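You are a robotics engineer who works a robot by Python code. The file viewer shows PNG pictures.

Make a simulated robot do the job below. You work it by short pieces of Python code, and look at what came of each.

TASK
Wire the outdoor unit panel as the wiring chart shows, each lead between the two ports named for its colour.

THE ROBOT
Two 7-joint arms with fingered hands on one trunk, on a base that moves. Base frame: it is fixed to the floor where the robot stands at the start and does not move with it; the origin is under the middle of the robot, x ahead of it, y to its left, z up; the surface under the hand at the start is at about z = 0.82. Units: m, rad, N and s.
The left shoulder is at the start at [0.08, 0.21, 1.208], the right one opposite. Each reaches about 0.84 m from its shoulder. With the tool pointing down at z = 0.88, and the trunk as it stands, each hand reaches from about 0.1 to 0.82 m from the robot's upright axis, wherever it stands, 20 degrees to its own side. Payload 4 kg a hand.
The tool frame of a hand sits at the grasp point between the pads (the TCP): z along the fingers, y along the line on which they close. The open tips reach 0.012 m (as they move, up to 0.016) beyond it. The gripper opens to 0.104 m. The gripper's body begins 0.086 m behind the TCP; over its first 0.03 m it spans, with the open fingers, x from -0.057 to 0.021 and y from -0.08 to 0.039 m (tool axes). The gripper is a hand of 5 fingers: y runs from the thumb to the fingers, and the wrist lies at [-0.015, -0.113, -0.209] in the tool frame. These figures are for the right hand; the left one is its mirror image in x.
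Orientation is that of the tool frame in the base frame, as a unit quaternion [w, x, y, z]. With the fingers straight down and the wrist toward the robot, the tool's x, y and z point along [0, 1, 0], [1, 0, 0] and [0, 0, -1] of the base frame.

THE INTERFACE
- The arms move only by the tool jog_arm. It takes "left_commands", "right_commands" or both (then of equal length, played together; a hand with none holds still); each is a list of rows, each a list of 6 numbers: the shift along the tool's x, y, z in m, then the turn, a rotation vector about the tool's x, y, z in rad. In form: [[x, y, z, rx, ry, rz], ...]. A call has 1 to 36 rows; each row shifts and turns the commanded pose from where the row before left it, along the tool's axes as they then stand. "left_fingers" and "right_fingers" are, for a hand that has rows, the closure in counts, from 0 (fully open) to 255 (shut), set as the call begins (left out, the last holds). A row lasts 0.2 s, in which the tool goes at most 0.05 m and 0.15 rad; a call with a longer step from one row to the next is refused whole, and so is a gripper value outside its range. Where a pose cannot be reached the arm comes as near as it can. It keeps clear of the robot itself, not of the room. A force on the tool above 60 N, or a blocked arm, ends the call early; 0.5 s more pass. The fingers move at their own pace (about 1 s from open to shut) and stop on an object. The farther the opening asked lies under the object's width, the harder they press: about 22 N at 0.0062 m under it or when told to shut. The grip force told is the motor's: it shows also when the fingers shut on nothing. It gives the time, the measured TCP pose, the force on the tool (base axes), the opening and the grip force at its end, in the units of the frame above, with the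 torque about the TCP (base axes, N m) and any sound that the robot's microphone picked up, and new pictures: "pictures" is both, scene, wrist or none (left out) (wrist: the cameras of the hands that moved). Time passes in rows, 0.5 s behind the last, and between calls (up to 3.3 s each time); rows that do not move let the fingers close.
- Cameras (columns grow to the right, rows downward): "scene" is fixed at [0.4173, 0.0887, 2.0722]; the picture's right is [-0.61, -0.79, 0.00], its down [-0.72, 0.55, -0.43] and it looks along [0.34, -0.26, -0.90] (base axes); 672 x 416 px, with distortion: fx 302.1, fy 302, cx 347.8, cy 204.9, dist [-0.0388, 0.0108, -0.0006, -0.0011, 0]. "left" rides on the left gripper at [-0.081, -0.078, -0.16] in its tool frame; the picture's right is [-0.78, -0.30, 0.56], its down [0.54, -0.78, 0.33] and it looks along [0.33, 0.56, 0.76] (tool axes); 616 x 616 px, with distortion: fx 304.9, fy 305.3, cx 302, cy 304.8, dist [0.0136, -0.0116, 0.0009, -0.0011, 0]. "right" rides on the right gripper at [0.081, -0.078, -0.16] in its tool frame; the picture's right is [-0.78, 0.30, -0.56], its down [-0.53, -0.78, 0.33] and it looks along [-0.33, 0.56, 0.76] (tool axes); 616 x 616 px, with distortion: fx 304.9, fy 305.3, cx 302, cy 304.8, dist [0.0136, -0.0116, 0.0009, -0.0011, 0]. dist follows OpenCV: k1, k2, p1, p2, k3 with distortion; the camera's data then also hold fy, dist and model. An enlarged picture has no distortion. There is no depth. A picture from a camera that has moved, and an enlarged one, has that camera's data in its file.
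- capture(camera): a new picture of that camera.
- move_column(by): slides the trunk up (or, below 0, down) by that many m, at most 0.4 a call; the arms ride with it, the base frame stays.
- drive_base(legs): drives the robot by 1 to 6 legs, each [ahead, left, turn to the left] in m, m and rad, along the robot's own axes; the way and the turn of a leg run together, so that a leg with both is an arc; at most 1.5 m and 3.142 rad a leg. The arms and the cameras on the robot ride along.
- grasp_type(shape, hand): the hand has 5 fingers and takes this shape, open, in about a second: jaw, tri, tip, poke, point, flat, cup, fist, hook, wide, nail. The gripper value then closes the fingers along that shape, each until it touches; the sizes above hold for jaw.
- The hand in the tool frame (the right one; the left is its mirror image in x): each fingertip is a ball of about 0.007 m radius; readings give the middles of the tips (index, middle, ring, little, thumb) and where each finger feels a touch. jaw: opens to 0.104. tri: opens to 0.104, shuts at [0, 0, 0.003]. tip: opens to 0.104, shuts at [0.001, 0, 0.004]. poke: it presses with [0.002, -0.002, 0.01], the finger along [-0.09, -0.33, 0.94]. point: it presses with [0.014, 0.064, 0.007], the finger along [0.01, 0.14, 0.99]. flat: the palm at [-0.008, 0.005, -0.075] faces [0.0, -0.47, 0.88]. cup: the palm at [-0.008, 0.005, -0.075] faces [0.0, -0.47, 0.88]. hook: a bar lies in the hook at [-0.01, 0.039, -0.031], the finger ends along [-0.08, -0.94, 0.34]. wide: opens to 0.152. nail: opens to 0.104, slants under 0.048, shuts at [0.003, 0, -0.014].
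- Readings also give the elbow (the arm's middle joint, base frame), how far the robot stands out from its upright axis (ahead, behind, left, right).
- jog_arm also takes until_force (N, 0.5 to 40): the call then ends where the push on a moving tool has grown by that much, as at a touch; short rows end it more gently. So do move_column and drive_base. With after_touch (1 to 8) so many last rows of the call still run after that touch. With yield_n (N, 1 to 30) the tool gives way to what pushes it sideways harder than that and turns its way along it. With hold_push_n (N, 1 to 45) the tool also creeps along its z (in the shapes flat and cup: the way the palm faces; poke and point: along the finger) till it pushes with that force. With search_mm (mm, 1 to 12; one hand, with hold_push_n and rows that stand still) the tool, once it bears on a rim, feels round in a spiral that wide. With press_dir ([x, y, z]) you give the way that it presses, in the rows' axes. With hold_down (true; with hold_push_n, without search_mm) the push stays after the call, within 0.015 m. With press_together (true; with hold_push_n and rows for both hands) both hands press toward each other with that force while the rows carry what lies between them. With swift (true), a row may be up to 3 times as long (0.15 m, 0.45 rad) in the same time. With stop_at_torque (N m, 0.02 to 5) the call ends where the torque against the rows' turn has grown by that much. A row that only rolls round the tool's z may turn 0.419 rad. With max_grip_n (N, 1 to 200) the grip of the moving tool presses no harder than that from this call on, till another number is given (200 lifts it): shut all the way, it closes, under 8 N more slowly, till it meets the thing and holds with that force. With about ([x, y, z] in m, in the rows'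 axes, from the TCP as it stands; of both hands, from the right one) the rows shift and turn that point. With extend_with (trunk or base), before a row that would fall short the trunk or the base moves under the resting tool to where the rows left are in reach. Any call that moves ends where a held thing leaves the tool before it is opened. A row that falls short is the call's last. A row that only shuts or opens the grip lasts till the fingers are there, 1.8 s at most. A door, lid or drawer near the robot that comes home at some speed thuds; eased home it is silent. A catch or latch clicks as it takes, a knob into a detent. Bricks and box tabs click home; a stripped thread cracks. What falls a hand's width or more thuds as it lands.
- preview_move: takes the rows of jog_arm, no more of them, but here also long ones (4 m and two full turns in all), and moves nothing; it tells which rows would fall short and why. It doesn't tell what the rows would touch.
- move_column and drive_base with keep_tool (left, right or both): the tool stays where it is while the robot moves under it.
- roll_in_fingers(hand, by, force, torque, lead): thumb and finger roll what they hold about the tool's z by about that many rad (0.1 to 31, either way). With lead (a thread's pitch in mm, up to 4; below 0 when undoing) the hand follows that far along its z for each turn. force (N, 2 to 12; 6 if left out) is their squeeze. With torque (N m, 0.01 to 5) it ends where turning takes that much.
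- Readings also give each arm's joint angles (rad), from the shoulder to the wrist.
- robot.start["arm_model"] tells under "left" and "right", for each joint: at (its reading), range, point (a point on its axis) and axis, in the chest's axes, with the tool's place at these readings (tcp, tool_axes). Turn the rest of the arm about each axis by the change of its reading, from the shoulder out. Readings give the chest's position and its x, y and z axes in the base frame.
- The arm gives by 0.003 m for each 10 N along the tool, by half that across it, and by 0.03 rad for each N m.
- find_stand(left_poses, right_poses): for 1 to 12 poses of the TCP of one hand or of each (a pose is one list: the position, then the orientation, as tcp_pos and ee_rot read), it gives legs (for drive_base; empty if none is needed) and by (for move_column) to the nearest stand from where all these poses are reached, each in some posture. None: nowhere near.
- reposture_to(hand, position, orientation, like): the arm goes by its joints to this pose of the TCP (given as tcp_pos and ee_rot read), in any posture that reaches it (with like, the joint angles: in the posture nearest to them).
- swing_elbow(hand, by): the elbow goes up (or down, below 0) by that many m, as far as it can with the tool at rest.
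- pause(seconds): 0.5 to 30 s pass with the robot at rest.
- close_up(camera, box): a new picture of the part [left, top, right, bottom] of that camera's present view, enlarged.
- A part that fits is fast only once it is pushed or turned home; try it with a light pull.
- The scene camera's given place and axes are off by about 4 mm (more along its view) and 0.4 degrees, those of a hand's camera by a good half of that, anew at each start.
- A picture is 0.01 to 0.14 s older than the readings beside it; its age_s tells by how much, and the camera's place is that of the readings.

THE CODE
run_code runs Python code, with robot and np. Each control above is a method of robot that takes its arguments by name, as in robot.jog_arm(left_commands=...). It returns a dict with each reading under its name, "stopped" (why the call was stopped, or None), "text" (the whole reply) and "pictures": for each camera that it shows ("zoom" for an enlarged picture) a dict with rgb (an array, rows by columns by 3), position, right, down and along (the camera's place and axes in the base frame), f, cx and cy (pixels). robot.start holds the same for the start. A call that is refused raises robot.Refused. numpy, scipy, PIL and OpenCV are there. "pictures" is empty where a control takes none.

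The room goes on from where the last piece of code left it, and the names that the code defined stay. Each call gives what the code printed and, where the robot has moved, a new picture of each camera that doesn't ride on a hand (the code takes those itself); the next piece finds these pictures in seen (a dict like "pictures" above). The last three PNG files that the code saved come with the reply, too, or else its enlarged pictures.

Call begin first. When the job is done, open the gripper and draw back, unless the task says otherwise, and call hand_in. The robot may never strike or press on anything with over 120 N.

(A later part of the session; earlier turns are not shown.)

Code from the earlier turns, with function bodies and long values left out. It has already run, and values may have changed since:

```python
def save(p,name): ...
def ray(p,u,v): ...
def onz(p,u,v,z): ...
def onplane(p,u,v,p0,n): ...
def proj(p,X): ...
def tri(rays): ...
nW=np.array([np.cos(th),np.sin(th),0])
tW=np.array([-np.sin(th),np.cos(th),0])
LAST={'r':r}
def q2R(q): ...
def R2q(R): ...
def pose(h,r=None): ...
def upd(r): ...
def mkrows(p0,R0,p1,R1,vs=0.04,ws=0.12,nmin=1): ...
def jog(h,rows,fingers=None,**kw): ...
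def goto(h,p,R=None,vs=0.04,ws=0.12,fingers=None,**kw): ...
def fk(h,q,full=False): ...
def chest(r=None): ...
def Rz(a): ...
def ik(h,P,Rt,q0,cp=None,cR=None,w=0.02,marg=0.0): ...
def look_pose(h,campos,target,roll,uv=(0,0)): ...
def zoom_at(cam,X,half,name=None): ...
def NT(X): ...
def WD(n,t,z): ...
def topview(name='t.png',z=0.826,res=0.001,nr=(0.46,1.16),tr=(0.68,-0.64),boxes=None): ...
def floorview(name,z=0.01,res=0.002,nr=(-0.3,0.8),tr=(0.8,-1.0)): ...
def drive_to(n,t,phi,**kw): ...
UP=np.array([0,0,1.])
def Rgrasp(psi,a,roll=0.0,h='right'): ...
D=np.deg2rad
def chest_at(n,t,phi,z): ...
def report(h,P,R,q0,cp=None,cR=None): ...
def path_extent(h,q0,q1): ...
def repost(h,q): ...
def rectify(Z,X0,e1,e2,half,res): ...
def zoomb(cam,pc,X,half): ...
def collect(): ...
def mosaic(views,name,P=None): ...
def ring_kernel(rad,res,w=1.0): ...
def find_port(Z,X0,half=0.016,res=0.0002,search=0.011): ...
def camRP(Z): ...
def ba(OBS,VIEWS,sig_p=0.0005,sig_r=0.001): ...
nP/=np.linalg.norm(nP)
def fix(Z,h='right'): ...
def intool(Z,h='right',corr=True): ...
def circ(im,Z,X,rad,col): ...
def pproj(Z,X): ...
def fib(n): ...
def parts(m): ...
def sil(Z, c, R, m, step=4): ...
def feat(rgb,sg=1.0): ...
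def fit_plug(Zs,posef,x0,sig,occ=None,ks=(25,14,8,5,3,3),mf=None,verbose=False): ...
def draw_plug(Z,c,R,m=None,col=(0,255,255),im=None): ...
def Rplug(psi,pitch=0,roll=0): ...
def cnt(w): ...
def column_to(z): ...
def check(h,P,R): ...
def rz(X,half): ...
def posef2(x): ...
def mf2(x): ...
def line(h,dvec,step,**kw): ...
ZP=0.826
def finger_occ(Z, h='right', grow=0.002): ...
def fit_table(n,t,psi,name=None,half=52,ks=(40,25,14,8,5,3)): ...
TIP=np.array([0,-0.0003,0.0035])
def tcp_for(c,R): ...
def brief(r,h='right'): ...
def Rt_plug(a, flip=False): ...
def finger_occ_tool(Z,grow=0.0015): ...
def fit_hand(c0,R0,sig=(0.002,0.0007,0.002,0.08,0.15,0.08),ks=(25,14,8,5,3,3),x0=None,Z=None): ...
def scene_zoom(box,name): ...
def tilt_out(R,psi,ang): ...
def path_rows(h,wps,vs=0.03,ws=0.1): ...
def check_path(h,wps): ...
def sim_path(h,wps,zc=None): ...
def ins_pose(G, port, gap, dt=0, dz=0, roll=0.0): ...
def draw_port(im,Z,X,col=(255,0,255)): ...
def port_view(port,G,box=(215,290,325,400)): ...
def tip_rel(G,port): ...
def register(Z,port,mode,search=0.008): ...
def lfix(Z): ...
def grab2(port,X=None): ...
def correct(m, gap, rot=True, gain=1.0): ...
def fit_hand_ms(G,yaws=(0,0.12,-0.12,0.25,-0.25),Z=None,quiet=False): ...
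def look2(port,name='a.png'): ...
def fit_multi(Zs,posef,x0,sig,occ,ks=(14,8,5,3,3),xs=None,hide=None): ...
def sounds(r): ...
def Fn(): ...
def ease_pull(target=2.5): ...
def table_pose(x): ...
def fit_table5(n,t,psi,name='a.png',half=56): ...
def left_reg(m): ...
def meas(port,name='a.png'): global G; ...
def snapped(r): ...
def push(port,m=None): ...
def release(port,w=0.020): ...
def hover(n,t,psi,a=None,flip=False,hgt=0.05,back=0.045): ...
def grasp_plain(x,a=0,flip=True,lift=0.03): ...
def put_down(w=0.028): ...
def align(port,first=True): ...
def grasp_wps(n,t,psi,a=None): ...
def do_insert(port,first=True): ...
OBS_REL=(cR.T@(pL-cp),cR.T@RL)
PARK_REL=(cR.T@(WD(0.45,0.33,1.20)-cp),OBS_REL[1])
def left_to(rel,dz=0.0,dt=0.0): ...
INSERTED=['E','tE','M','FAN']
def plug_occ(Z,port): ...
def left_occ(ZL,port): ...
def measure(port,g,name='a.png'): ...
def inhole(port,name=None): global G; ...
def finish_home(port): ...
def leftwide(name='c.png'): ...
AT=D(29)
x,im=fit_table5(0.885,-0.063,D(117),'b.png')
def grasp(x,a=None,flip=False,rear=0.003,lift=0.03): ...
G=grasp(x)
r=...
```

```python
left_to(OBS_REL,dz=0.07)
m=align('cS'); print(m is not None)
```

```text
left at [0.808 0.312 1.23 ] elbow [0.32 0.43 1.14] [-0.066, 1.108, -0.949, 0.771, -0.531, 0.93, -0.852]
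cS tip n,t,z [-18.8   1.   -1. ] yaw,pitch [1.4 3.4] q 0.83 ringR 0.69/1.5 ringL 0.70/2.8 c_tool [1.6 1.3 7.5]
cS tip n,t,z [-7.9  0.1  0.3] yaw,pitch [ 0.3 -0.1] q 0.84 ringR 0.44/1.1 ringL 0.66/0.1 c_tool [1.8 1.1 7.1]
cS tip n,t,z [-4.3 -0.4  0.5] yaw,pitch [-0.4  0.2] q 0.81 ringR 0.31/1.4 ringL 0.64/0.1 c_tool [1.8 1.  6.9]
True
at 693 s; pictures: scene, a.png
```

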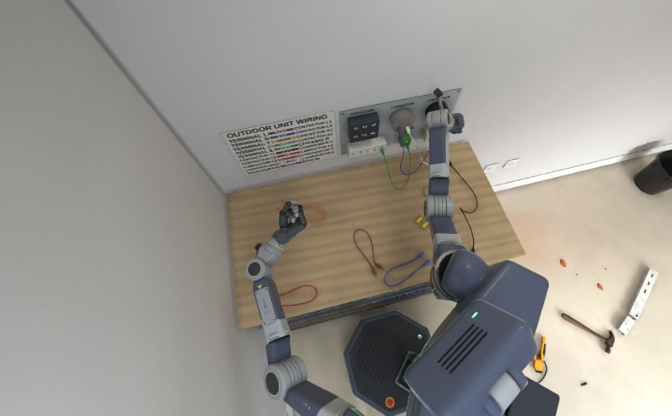

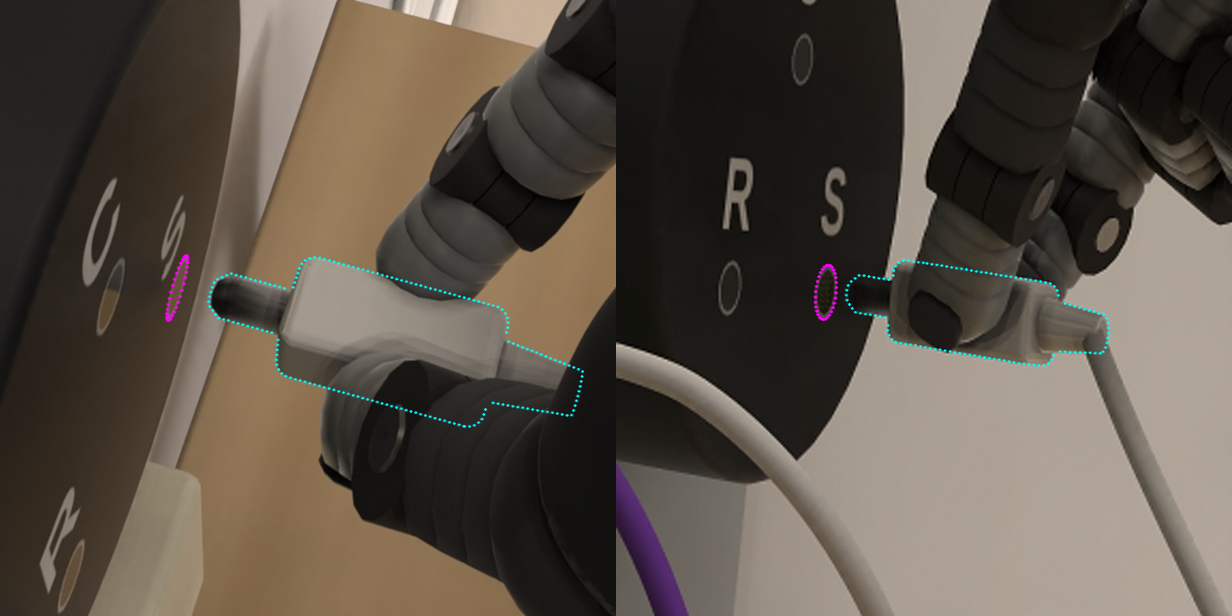

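```python
def push(port,m=None):
    ims=[]
    if m is not None:
        r=line('right',nP*(-m['tip'][0]+0.003)-0.5*(m['tip'][1]*tW+m['tip'][2]*UP),0.0007,until_force=3)
    for i in range(12):
        s=inhole(port); ims.append(s['im']); F=-np.array(LAST['r']['right_wrist_force'])@nP
        if np.abs(s['ang']).max()>D(11) or s['q']<0.45 or (np.abs(s['lat']).max()>0.0035 and s['depth']<0.0035) or F>20:
            print('halt'); save(np.vstack(ims[-2:]),'a.png'); return False
        lat=0.016*(s['ang'][0]*tW+s['ang'][1]*UP)
        step=0.002 if F<4 else 0.003
        if np.abs(s['ang']).max()>D(4.5): step=0.0005
        if F>12: step=0.0015
        r=line('right',nP*step+lat,0.0006,until_force=7)
        if snapped(r):
            print(' SNAP',NT(r['right_wrist_force']).round(1)); break
    else:
        save(np.vstack(ims[-2:]),'a.png'); return False
    finish_home(port); INSERTED.append(port)
    im=look2(port,None); save(np.vstack([ims[-1],im]),'a.png')
    return True
ok=push('cS',m); print(ok)
if ok:
    release('cS')
    r=goto('right',WD(0.93,-0.33,1.18),Rgrasp(D(20),D(45)))
    leftwide('c.png')
```

```text
depth 1.6 lat -0.6 -0.1 yaw,pitch,roll [ 0.1 -0.5  0.8] q 0.93 F [-2.7 -1.  -0.1] gf 9.6 []
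 depth 1.8 lat 0.3 -0.2 yaw,pitch,roll [ 2.  -2.7  0.2] q 0.92 F [-2.7 -0.5 -0.8] gf 21.7 []
 depth 3.3 lat 0.3 0.2 yaw,pitch,roll [ 2.6 -2.2 -0.3] q 0.90 F [-6.4 -0.3  1.2] gf 22.2 []
 depth 4.7 lat 0.4 -0.7 yaw,pitch,roll [ 2.  -0.4 -0.6] q 0.93 F [-10.2  -0.6   1.4] gf 22.3 []
 depth 6.0 lat 0.7 1.1 yaw,pitch,roll [ 4.   2.6 -0.9] q 0.62 F [-12.   -0.5   1.7] gf 22.3 []
 SNAP [-11.6  -0.7  -0.4]
 home F [-12.4  -0.5   0.1]
True
pull F [ 3.2 -0.8 -1. ] steps 4 tcp [ 1.0698 -0.3466  1.0885]
tcp [ 1.0713 -0.3467  1.0887] F [-0.3 -0.1  0.4] w 0.0203 gf 0.0 tips [0.0, 0.0176, 0.0034] [0.0005, -0.018, 0.0024] touch None []
pulled back mm 5.0 []
at 715 s; pictures: scene, a.png, c.png
```

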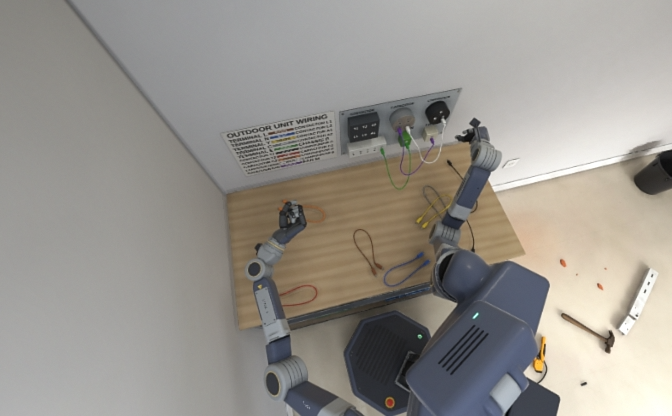

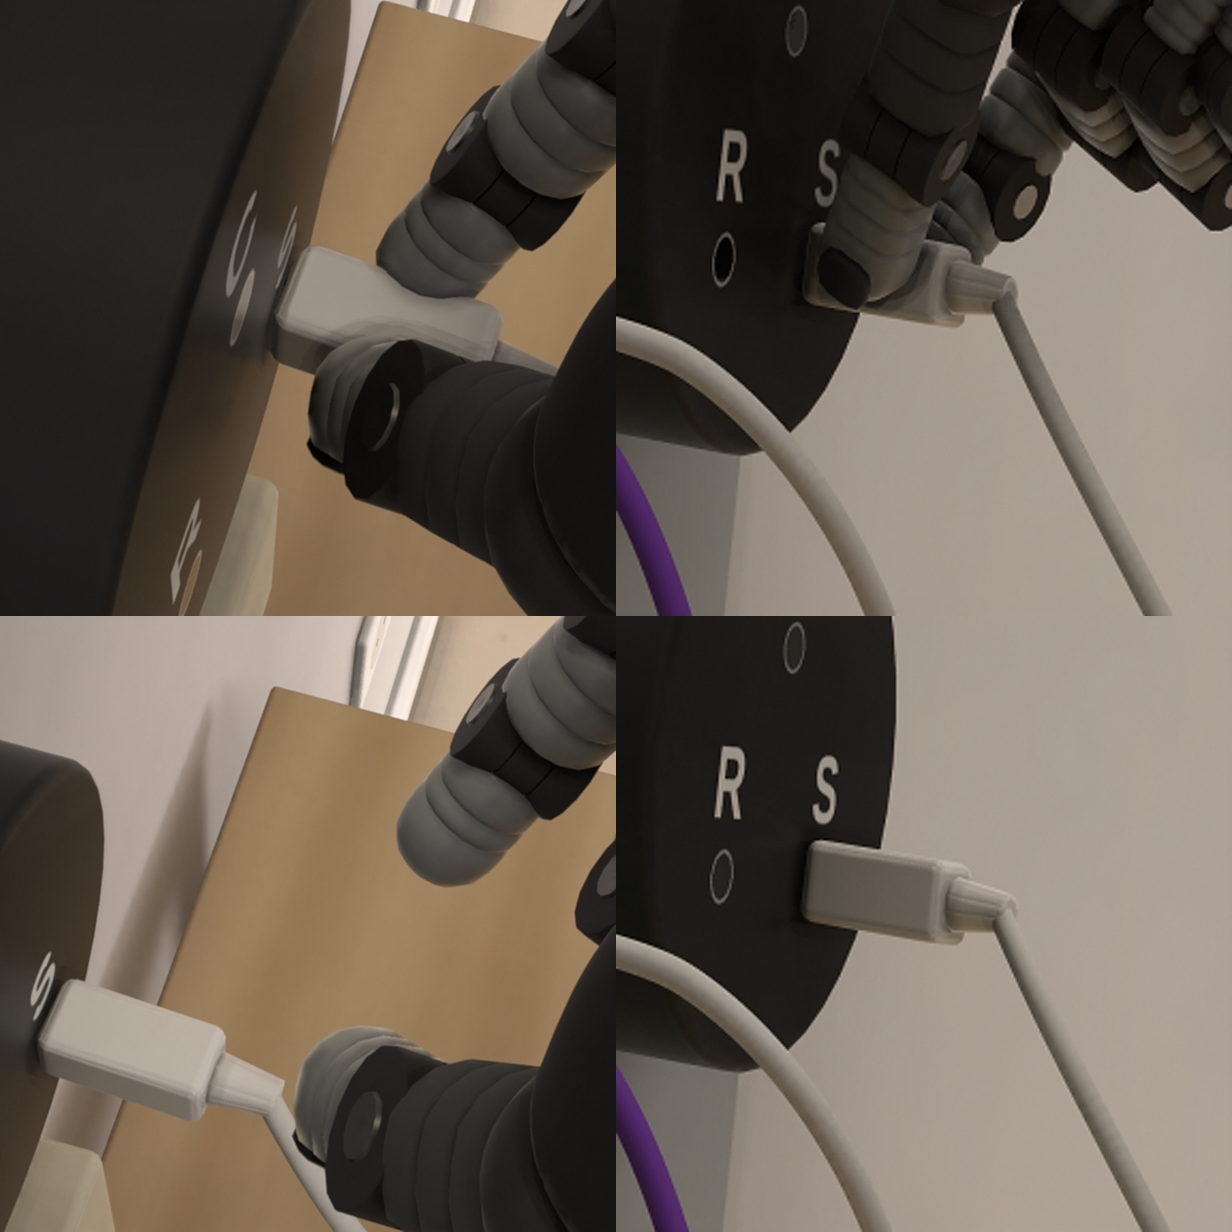

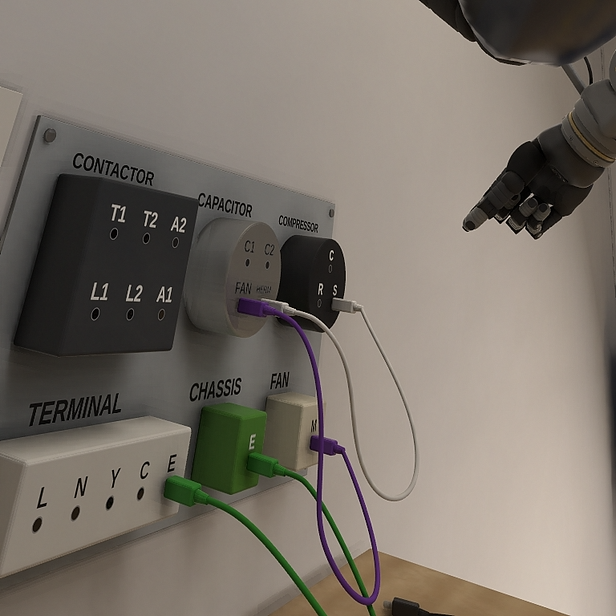

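```python
AT=D(35)
left_to(PARK_REL)
r=goto('right',WD(0.90,0.05,1.08),Rgrasp(D(50),AT))
for zc in (1.2,1.15,1.10):
    print(zc); sim_path('right',grasp_wps(1.005,0.376,D(53)),zc)
T=topview('t.png',nr=(0.80,1.16),tr=(0.55,0.1),res=0.0005)
```

```text
left at [0.448 0.329 1.244] elbow [0.   0.39 1.06] [1.422, 0.719, -1.538, 2.039, -0.737, 1.105, -0.44]
1.2
[ 0.21  0.92 -0.43  0.79 -0.36 -1.13  1.88] 0.0 0.0 [0.62 0.07 1.  ] [0.81 0.3  1.05]
[ 0.05  1.17 -0.47  0.11 -0.41 -0.79  2.13] 0.0 0.0 [0.64 0.12 1.07] [0.83 0.34 0.99]
1.15
[ 0.21  0.96 -0.42  0.88 -0.33 -1.24  1.8 ] 0.0 0.0 [0.63 0.07 0.96] [0.81 0.3  1.05]
[ 0.1   1.13 -0.43  0.38 -0.36 -0.97  1.98] 0.0 0.0 [0.64 0.11 1.01] [0.83 0.34 0.99]
1.1
[ 0.21  1.03 -0.4   0.93 -0.3  -1.34  1.73] 0.0 0.0 [0.64 0.08 0.93] [0.81 0.3  1.05]
[ 0.13  1.15 -0.41  0.51 -0.32 -1.09  1.88] 0.0 0.0 [0.65 0.11 0.96] [0.83 0.34 0.99]
at 723 s; pictures: scene, t.png
```

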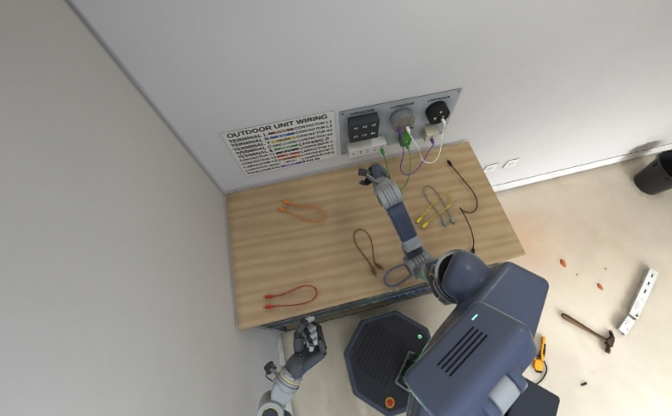

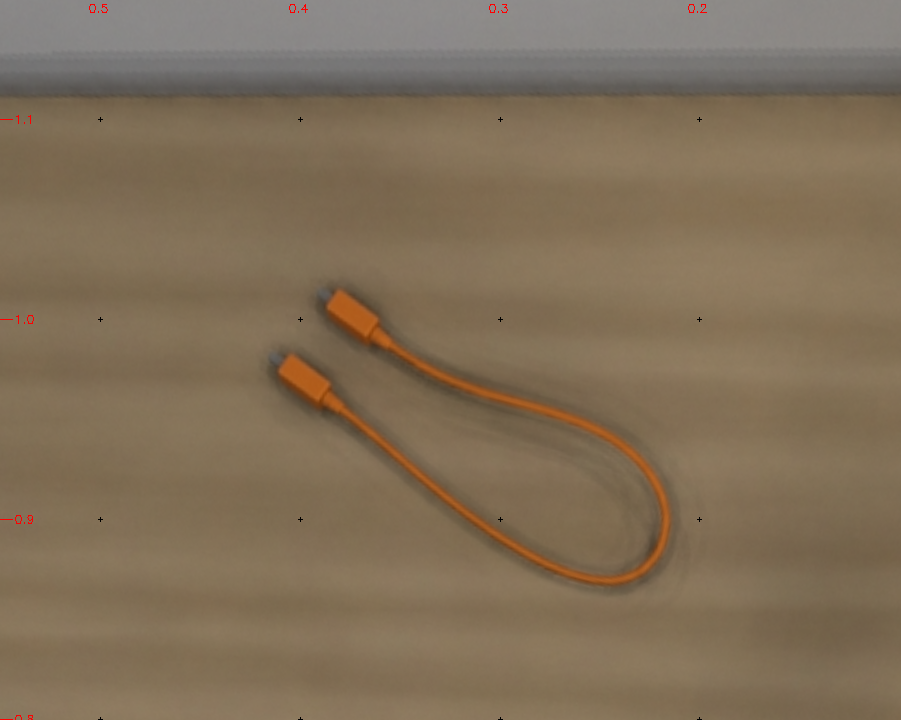

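```python
r=goto('right',WD(0.975,0.33,1.06),Rgrasp(D(53),AT)); print(r['right_joint angles'],NT(r['right_elbow']))
r=upd(robot.move_column(by=float(1.155-chest()[0][2]))); print(r['stopped'],NT(r['right_elbow']),NT(r['right_tcp_pos']))
hover(1.006,0.376,D(53))
x,im=fit_table5(1.006,0.376,D(53),'b.png')
if check_path('right',grasp_wps(x[0],x[1],x[2])[1:]):
    G=grasp(x); print(LAST['r']['right_joint angles'],NT(LAST['r']['right_elbow']))
```

```text
[0.243, 0.986, -0.435, 0.986, -0.29, -1.349, 1.745] [0.643  0.0624 1.1096]
None [0.646  0.0639 0.9751] [0.9741 0.3309 0.9261]
q [0.23, 0.953, -0.461, 0.874, -0.312, -1.23, 1.829] elbow [0.64 0.06 0.97]
flat fit [1.0082 0.3741] 52.5 q 0.94 | free [1.0079 0.3741] [52.2 -1.1 -2.5] q 0.93
STOPPED: stopped in row 9 (right hand): the force on the tool changed by as much as was asked; the commanded pose now lies on the row's line, as far along as the tool got
tcp [1.0045 0.3699 0.8327] F [ 0.2 -1.   0.6] w 0.0254 gf 0.1 tips [-0.0002, 0.0199, 0.0039] [0.0003, -0.0203, 0.0032] touch [None, None, None, None, [-0.0047, -0.0233, 0.0122]] []
before closing: ahead of pinch 2.2 side 0.5 dpsi -0.0 q 0.89
tcp [1.0037 0.3703 0.8622] F [ 0.  -0.1  1.4] w 0.0087 gf 9.8 tips [0.0008, 0.01, 0.0037] [0.0012, -0.0118, 0.0027] touch [[0.0008, 0.0062, 0.0038], None, None, None, [0.0009, -0.006, 0.003]] []
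hand: c [-0.   1.1  8.4] roll,pitch(dn),yaw [-1.3 -2.2  4. ] q 0.81
[0.138, 1.11, -0.438, 0.515, -0.325, -1.066, 1.918] [0.6442 0.0998 1.0057]
at 737 s; pictures: scene, b.png, a.png
```

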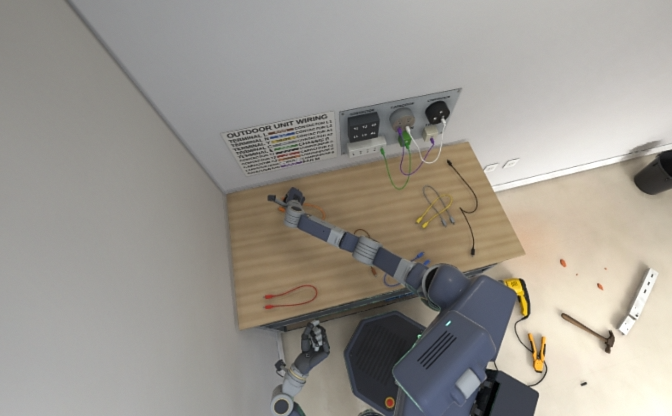

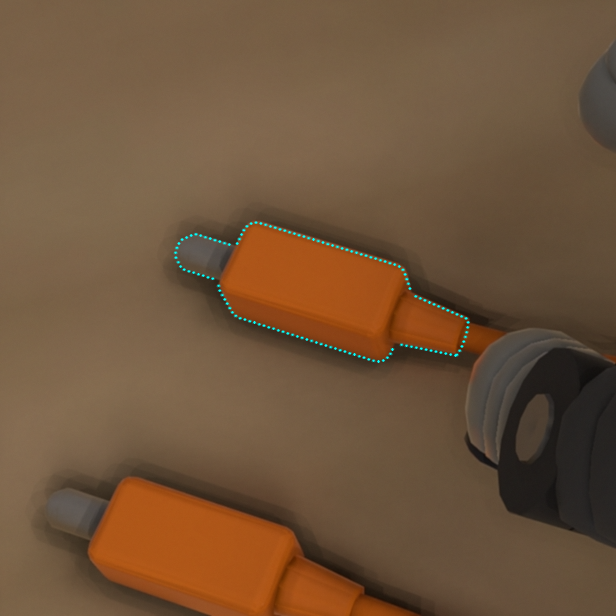

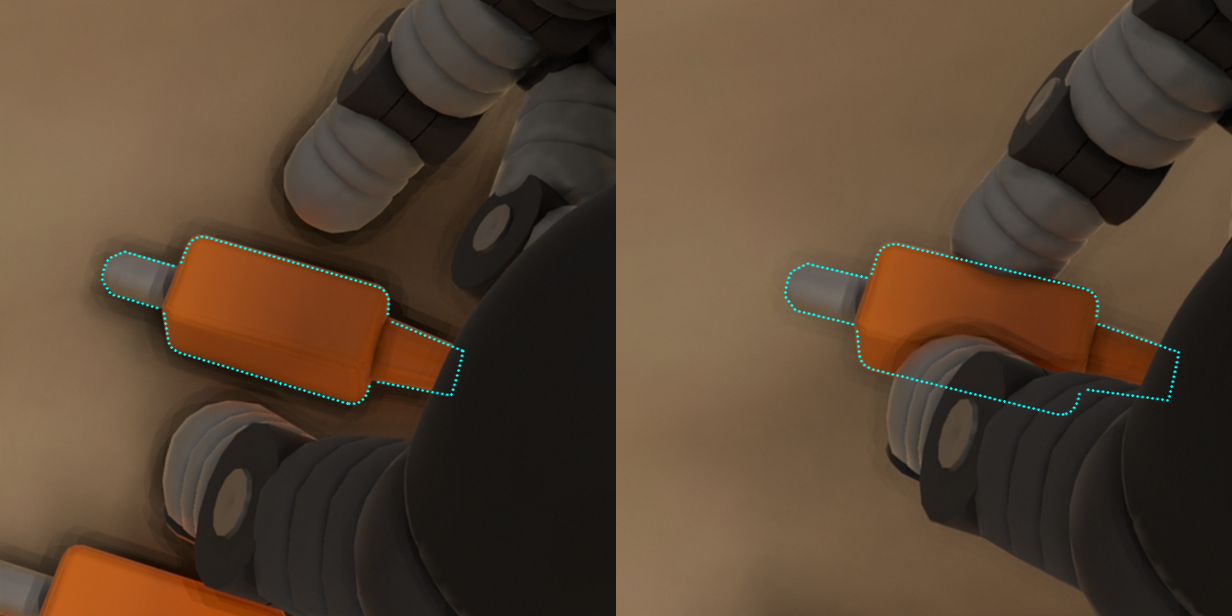

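```python
r=upd(robot.move_column(by=0.16))
wps=[(WD(0.92,0.22,1.10),Rgrasp(D(50),D(40))),(WD(0.88,0.05,1.12),Rgrasp(D(35),D(42))),(WD(0.90,-0.08,1.12),Rgrasp(D(20),D(42)))]
sim_path('right',wps)
if check_path('right',wps): r=jog('right',path_rows('right',wps,0.012,0.06)); print(r['right_joint angles'])
T=topview('t.png',nr=(0.62,1.16),tr=(0.54,-0.5))
```

```text
[ 0.42  0.65 -0.39  1.59 -0.35 -1.5   1.61] 0.0 0.0 [0.59 0.   1.06] [0.74 0.18 1.25]
[ 0.63  0.41 -0.28  2.02 -0.43 -1.63  1.47] 0.0 0.0 [ 0.53 -0.04  1.03] [0.69 0.06 1.27]
[ 0.82  0.42 -0.14  1.99 -0.43 -1.59  1.41] 0.0 0.0 [ 0.54 -0.06  1.03] [ 0.72 -0.03  1.27]
[0.866, 0.398, -0.195, 2.011, -0.424, -1.581, 1.429]
at 750 s; pictures: scene, t.png
```

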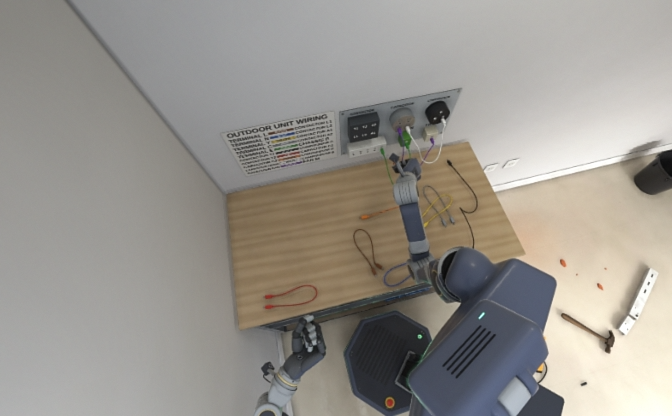

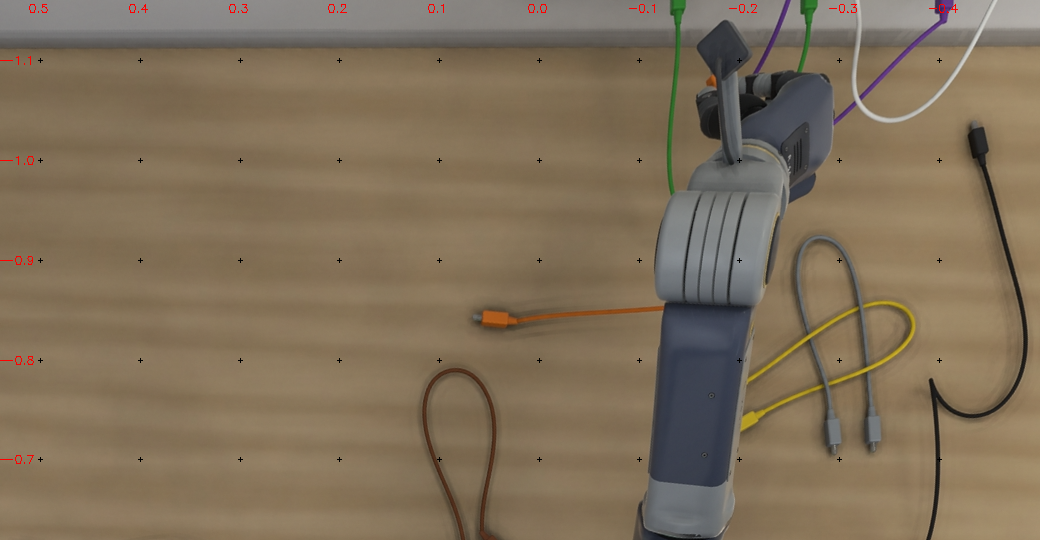

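```python
r=goto('right',WD(1.02,-0.194,1.115),Rgrasp(0,AT),vs=0.008,ws=0.04)
r=upd(robot.move_column(by=float(1.26-chest()[0][2]),keep_tool='right'))
left_to(OBS_REL,dz=0.05)
ok=do_insert('C2')
if ok:
    r=goto('right',WD(0.95,-0.22,1.2),Rgrasp(D(20),D(48)))
    r=goto('right',WD(0.88,-0.36,1.14),Rgrasp(D(70),D(48))); print(r['right_joint angles'])
    T=topview('t.png',nr=(0.62,1.16),tr=(0.44,-0.6))
```

```text
left at [0.809 0.311 1.184] elbow [0.32 0.42 1.11] [-0.087, 1.08, -0.932, 0.733, -0.532, 0.956, -0.899]
C2 tip n,t,z [-19.2   1.9   3.6] yaw,pitch [-2.3  6.1] q 0.90 ringR 0.73/0.8 ringL 0.84/1.8 c_tool [ 1.3 -0.3  7. ]
C2 tip n,t,z [-7.4 -0.5 -0.3] yaw,pitch [-0.4 -0.1] q 0.80 ringR 0.49/0.9 ringL 0.82/0.1 c_tool [ 1.6 -0.7  6.3]
C2 tip n,t,z [-4.4 -0.3  0.1] yaw,pitch [0.1 0.1] q 0.75 ringR 0.49/0.7 ringL 0.81/0.0 c_tool [ 1.8 -0.9  5.7]
 depth 0.9 lat 1.1 1.5 yaw,pitch,roll [ 0.8 -2.  -2.3] q 0.82 F [-1.9  0.2 -0.1] gf 9.5 []
 depth 2.9 lat 0.2 -0.1 yaw,pitch,roll [ 1.6 -1.6 -1.9] q 0.84 F [-3.5  0.1  0. ] gf 22.2 []
 depth 4.0 lat 1.4 0.0 yaw,pitch,roll [ 1.1 -2.7 -1.6] q 0.87 F [-5.3  0.1  1.2] gf 21.6 []
 depth 4.1 lat 0.5 1.2 yaw,pitch,roll [ 2.4 -0.9 -3. ] q 0.76 F [-9.  -1.1  0.9] gf 22.3 []
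 depth 5.7 lat 0.5 1.8 yaw,pitch,roll [ 1.7 -2.3 -3.8] q 0.73 F [-11.6   0.2   1.9] gf 21.7 []
 SNAP [-11.2  -0.2   0.8]
 home F [-12.4  -0.8   1.2]
pushed True
pull F [ 3.8 -0.7  0.1] steps 5 tcp [ 1.073  -0.1933  1.1178]
tcp [ 1.073  -0.1934  1.1168] F [-0.2 -0.4  0.1] w 0.0222 gf 0.0 tips [-0.0001, 0.0168, 0.0043] [0.0002, -0.0174, 0.0032] touch None []
pulled back mm 3.7 []
[1.63, 1.107, 0.304, 1.002, 0.749, -1.82, -0.058]
at 792 s; pictures: scene, b.png, a.png, t.png
```

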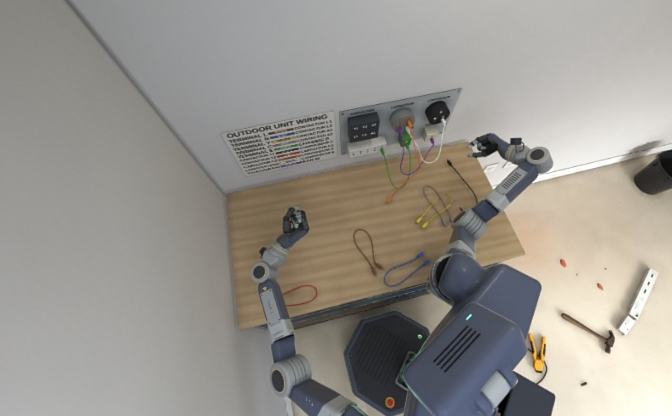

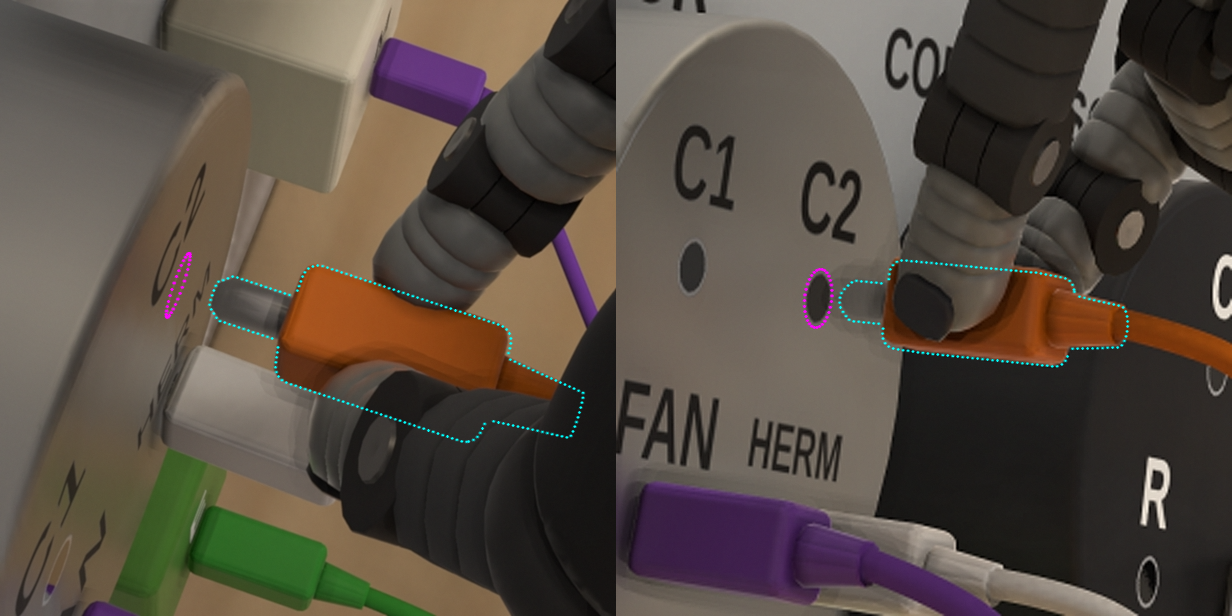

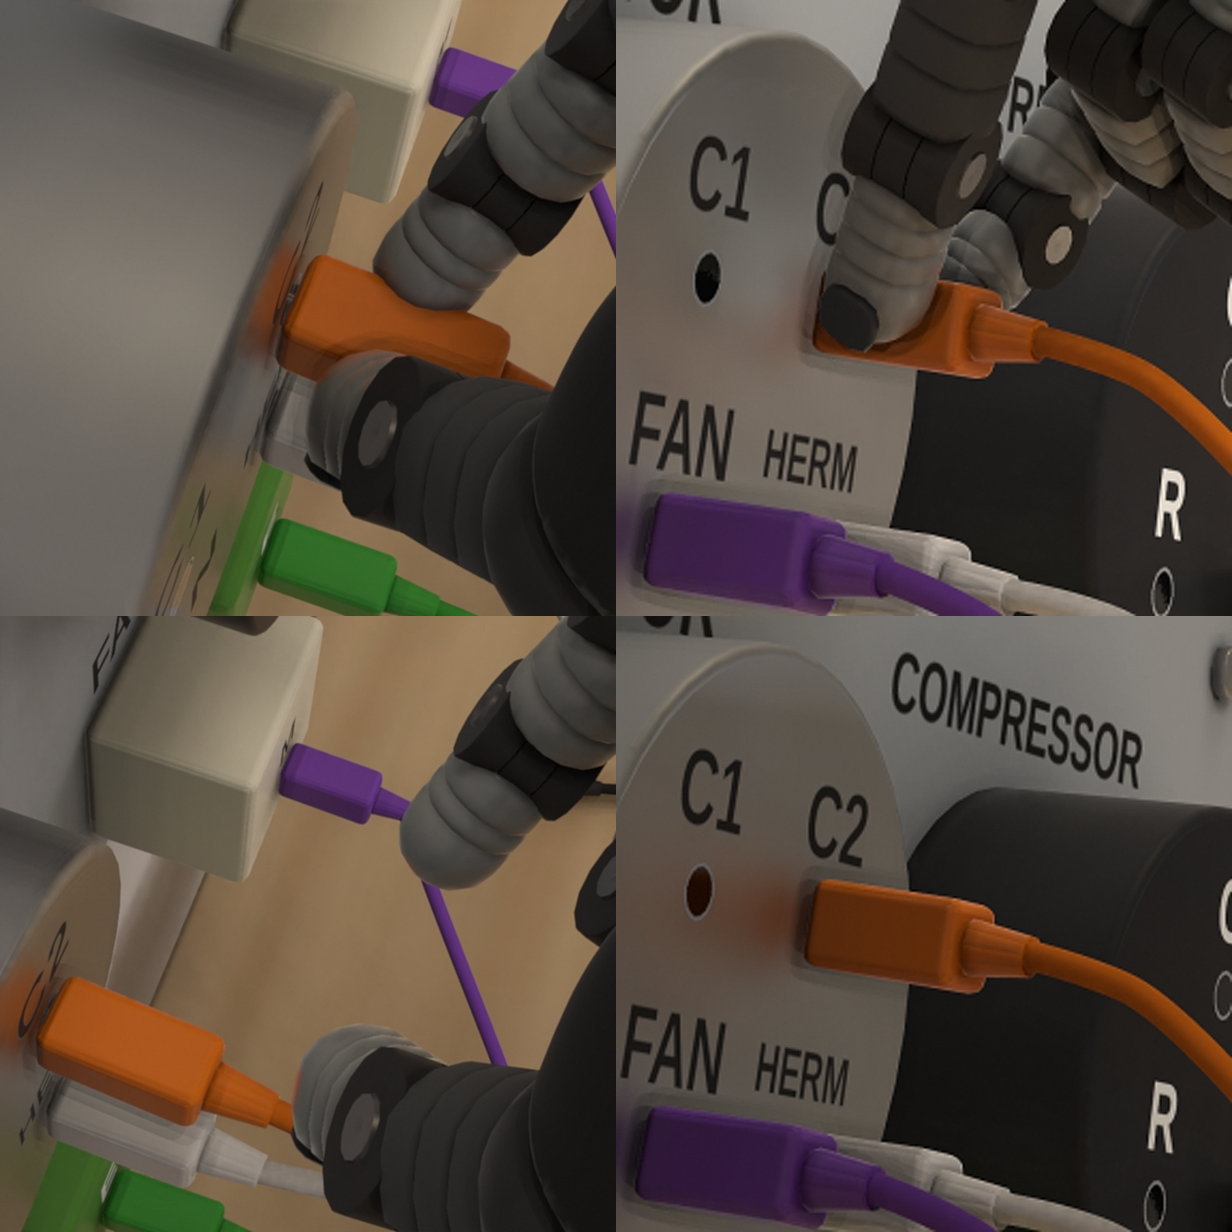

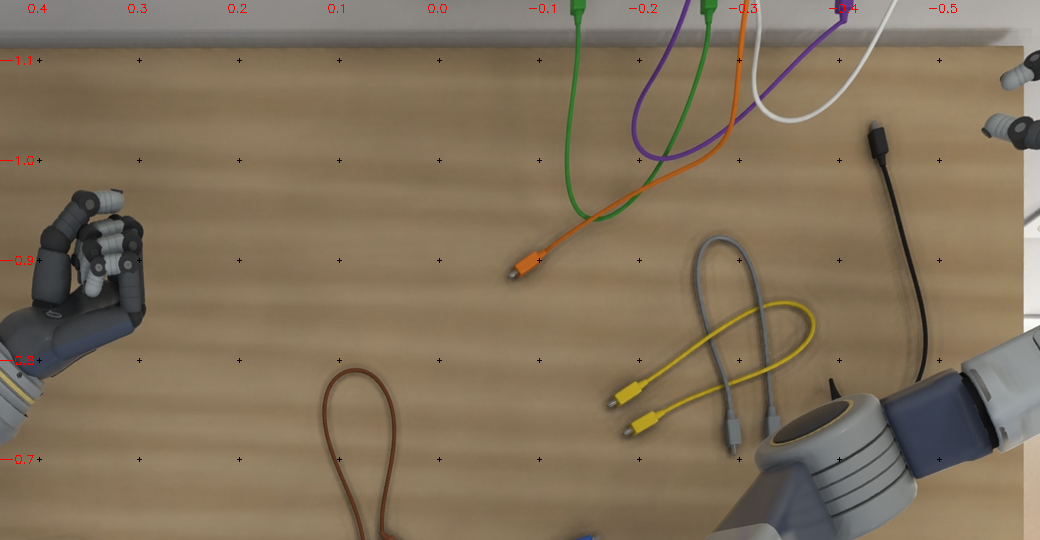

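```python
AT=D(29)
left_to(OBS_REL,dz=-0.02)
def left_at(X,half,name):
    pcL=lfix(robot.capture(camera='left')['pictures']['left']); Z=lfix(zoomb('left',pcL,X,half)); save(np.rot90(Z['rgb'],2).copy(),name); return Z
ZLo=left_at(WD(0.92,-0.12,0.87),70,'a.png')
r=goto('right',WD(0.82,-0.2,1.08),Rgrasp(D(95),D(40)))
r=upd(robot.move_column(by=0.02,keep_tool='right'))
r=goto('right',WD(0.85,-0.05,0.98),Rgrasp(D(125),AT))
hover(0.898,-0.085,D(128),hgt=0.065,back=0.025)
x,im=fit_table5(0.898,-0.085,D(128),'b.png')
Z=left_at(WD(0.92,-0.12,0.89),80,'c.png')
```

```text
left at [0.807 0.311 1.114] elbow [0.33 0.4  1.09] [-0.169, 1.019, -0.881, 0.531, -0.501, 1.08, -1.073]
q [1.281, 0.831, -0.152, 0.717, 0.904, -1.587, -0.881] elbow [ 0.61 -0.15  1.06]
flat fit [ 0.8993 -0.083 ] 124.8 q 0.96 | free [ 0.8993 -0.083 ] [124.7  -0.1  -1.6] q 0.98
at 800 s; pictures: scene, a.png, b.png, c.png
```

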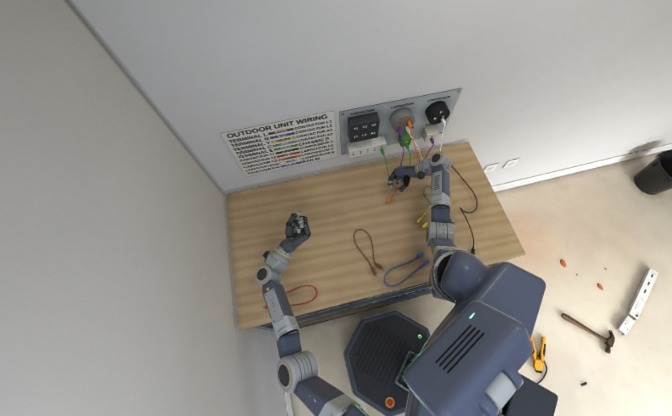

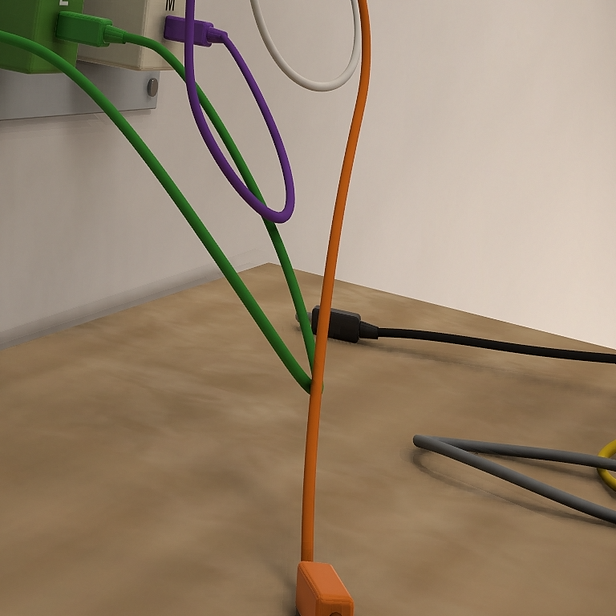

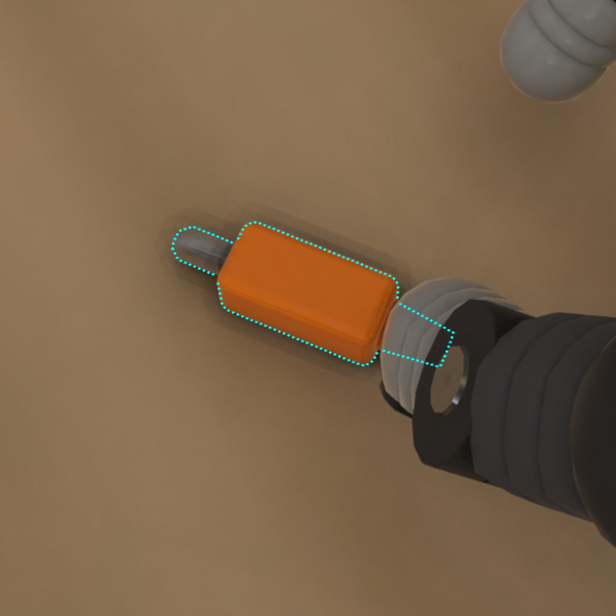

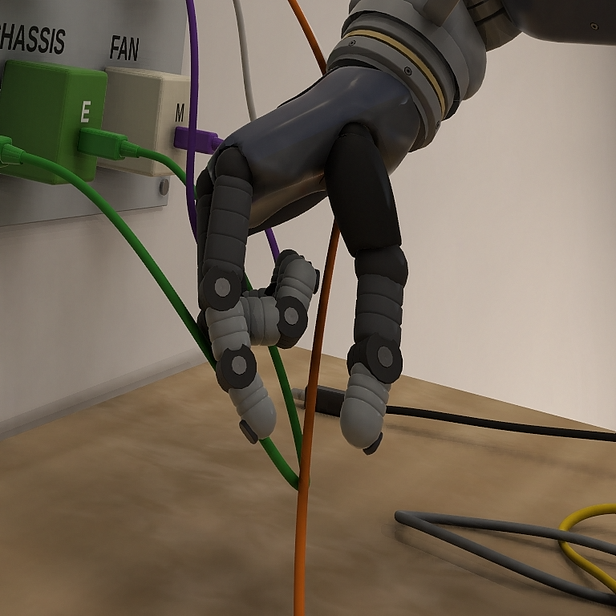

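```python
G=grasp(x,lift=0.025)
Z=left_at(WD(0.92,-0.12,0.87),80,'b.png')
if G is not None:
    r=goto('right',WD(0.86,-0.07,0.92),Rgrasp(D(115),AT),vs=0.008,ws=0.04); brief(r)
    Z=left_at(WD(0.90,-0.12,0.91),90,'c.png')
```

```text
STOPPED: stopped in row 9 (right hand): the force on the tool changed by as much as was asked; the commanded pose now lies on the row's line, as far along as the tool got
tcp [ 0.9036 -0.0882  0.8325] F [-0.3 -0.5  1.7] w 0.0282 gf 0.1 tips [0.0002, 0.0204, 0.0044] [0.0, -0.0214, 0.0031] touch [None, None, None, None, [-0.005, -0.0232, 0.0106]] []
before closing: ahead of pinch 5.5 side -0.4 dpsi 0.3 q 0.94
tcp [ 0.9052 -0.088   0.8576] F [ 0.2 -0.9  0.1] w 0.0053 gf 10.4 tips [0.0008, 0.0112, 0.0038] [-0.0009, -0.0107, 0.0026] touch [[0.0012, 0.0073, 0.0039], None, None, None, [-0.0002, -0.0055, 0.0026]] []
hand: c [ 1.4  1.8 10.1] roll,pitch(dn),yaw [-2.2  2.7  7.4] q 0.83
tcp [ 0.8567 -0.0695  0.9207] F [ 0.2  0.5 -0.4] w 0.0053 gf 10.1 tips [0.0008, 0.0112, 0.0038] [-0.0009, -0.0107, 0.0026] touch [[0.0009, 0.007, 0.0041], None, None, None, [-0.0006, -0.0056, 0.0022]] []
at 811 s; pictures: scene, a.png, b.png, c.png
```

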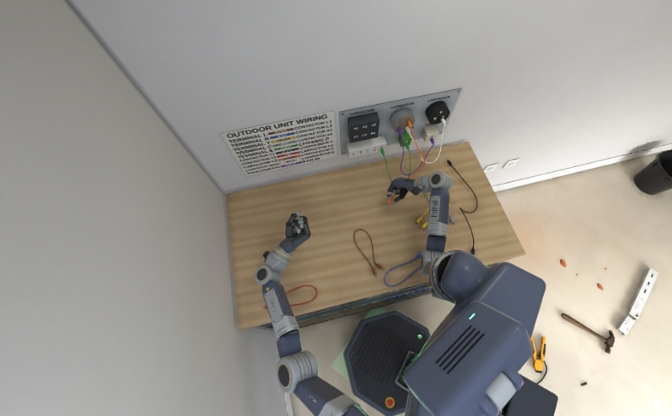

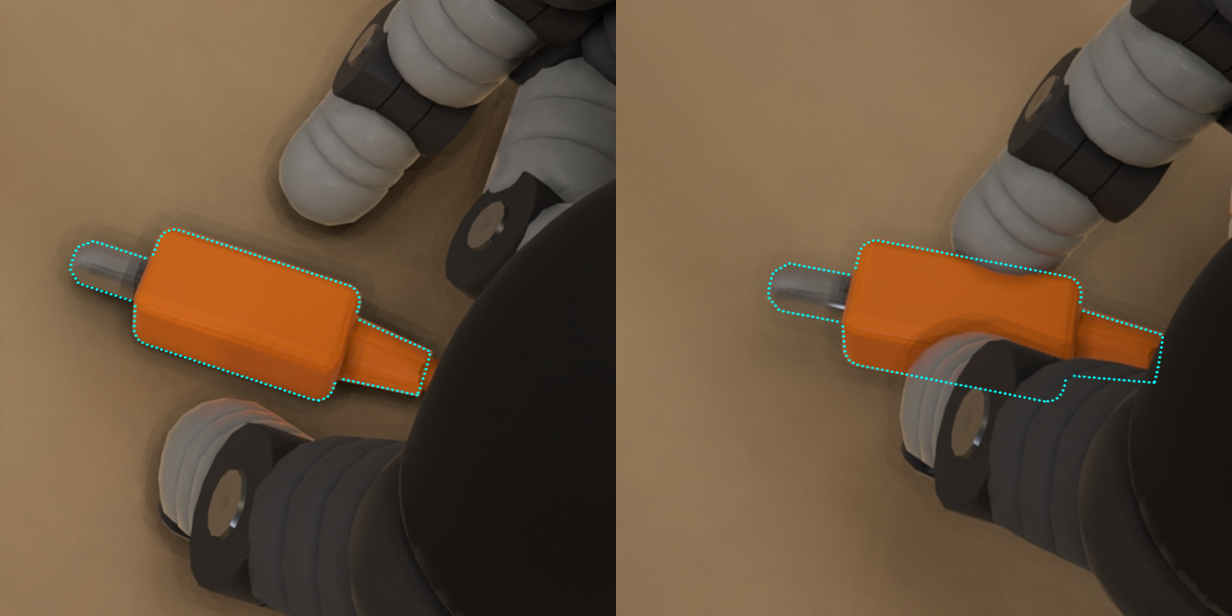

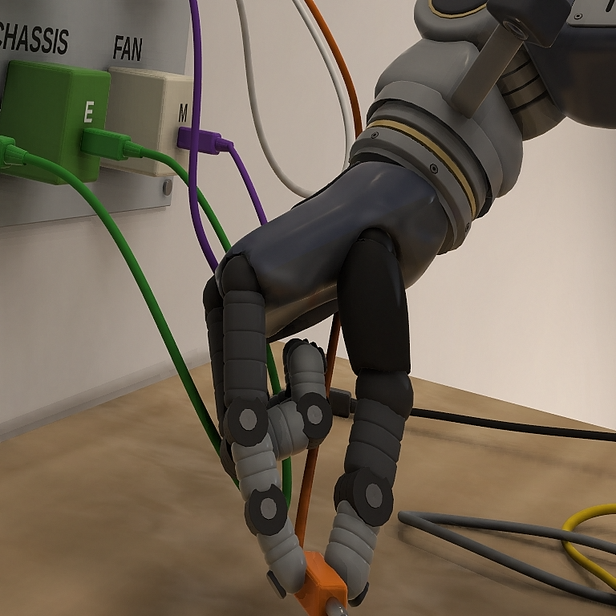

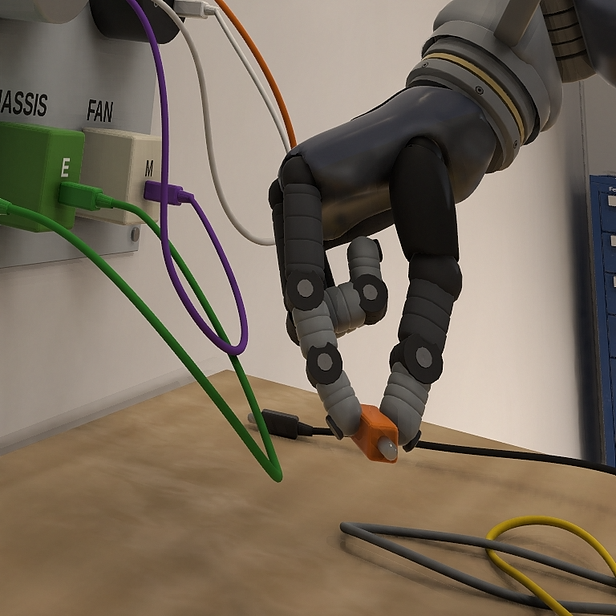

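```python
wps=[(WD(0.83,-0.15,1.02),Rgrasp(D(75),D(35))),(WD(0.90,-0.27,1.08),Rgrasp(D(25),D(35))),(WD(1.02,-0.3135,1.09),Rgrasp(0,AT))]
if check_path('right',wps): r=jog('right',path_rows('right',wps,0.012,0.06)); brief(r); print(r['right_joint angles'])
left_to(OBS_REL,dz=0.03)
leftwide('c.png')
m=align('cR'); print(m is not None)
```

```text
tcp [ 1.0205 -0.3128  1.0898] F [ 0.5 -0.6 -0.5] w 0.0053 gf 10.0 tips [0.0008, 0.0112, 0.0038] [-0.0009, -0.0107, 0.0026] touch [[0.0007, 0.0067, 0.0041], None, None, None, [-0.0004, -0.005, 0.0034]] []
[1.134, 1.011, -0.075, 1.08, -0.428, -1.454, 1.368]
left at [0.808 0.308 1.178] elbow [0.32 0.42 1.12] [-0.105, 1.052, -0.929, 0.698, -0.522, 0.974, -0.949]
cR tip n,t,z [-17.4  -0.3  -0.2] yaw,pitch [-0.   2.1] q 0.82 ringR 0.53/0.4 ringL 0.68/1.1 c_tool [2.5 0.5 7.1]
cR tip n,t,z [-7.   0.6  0.8] yaw,pitch [-0. -0.] q 0.79 ringR 0.23/0.4 ringL 0.65/0.1 c_tool [2.4 0.6 7.5]
measure not trusted
False
at 824 s; pictures: scene, c.png, a.png
```

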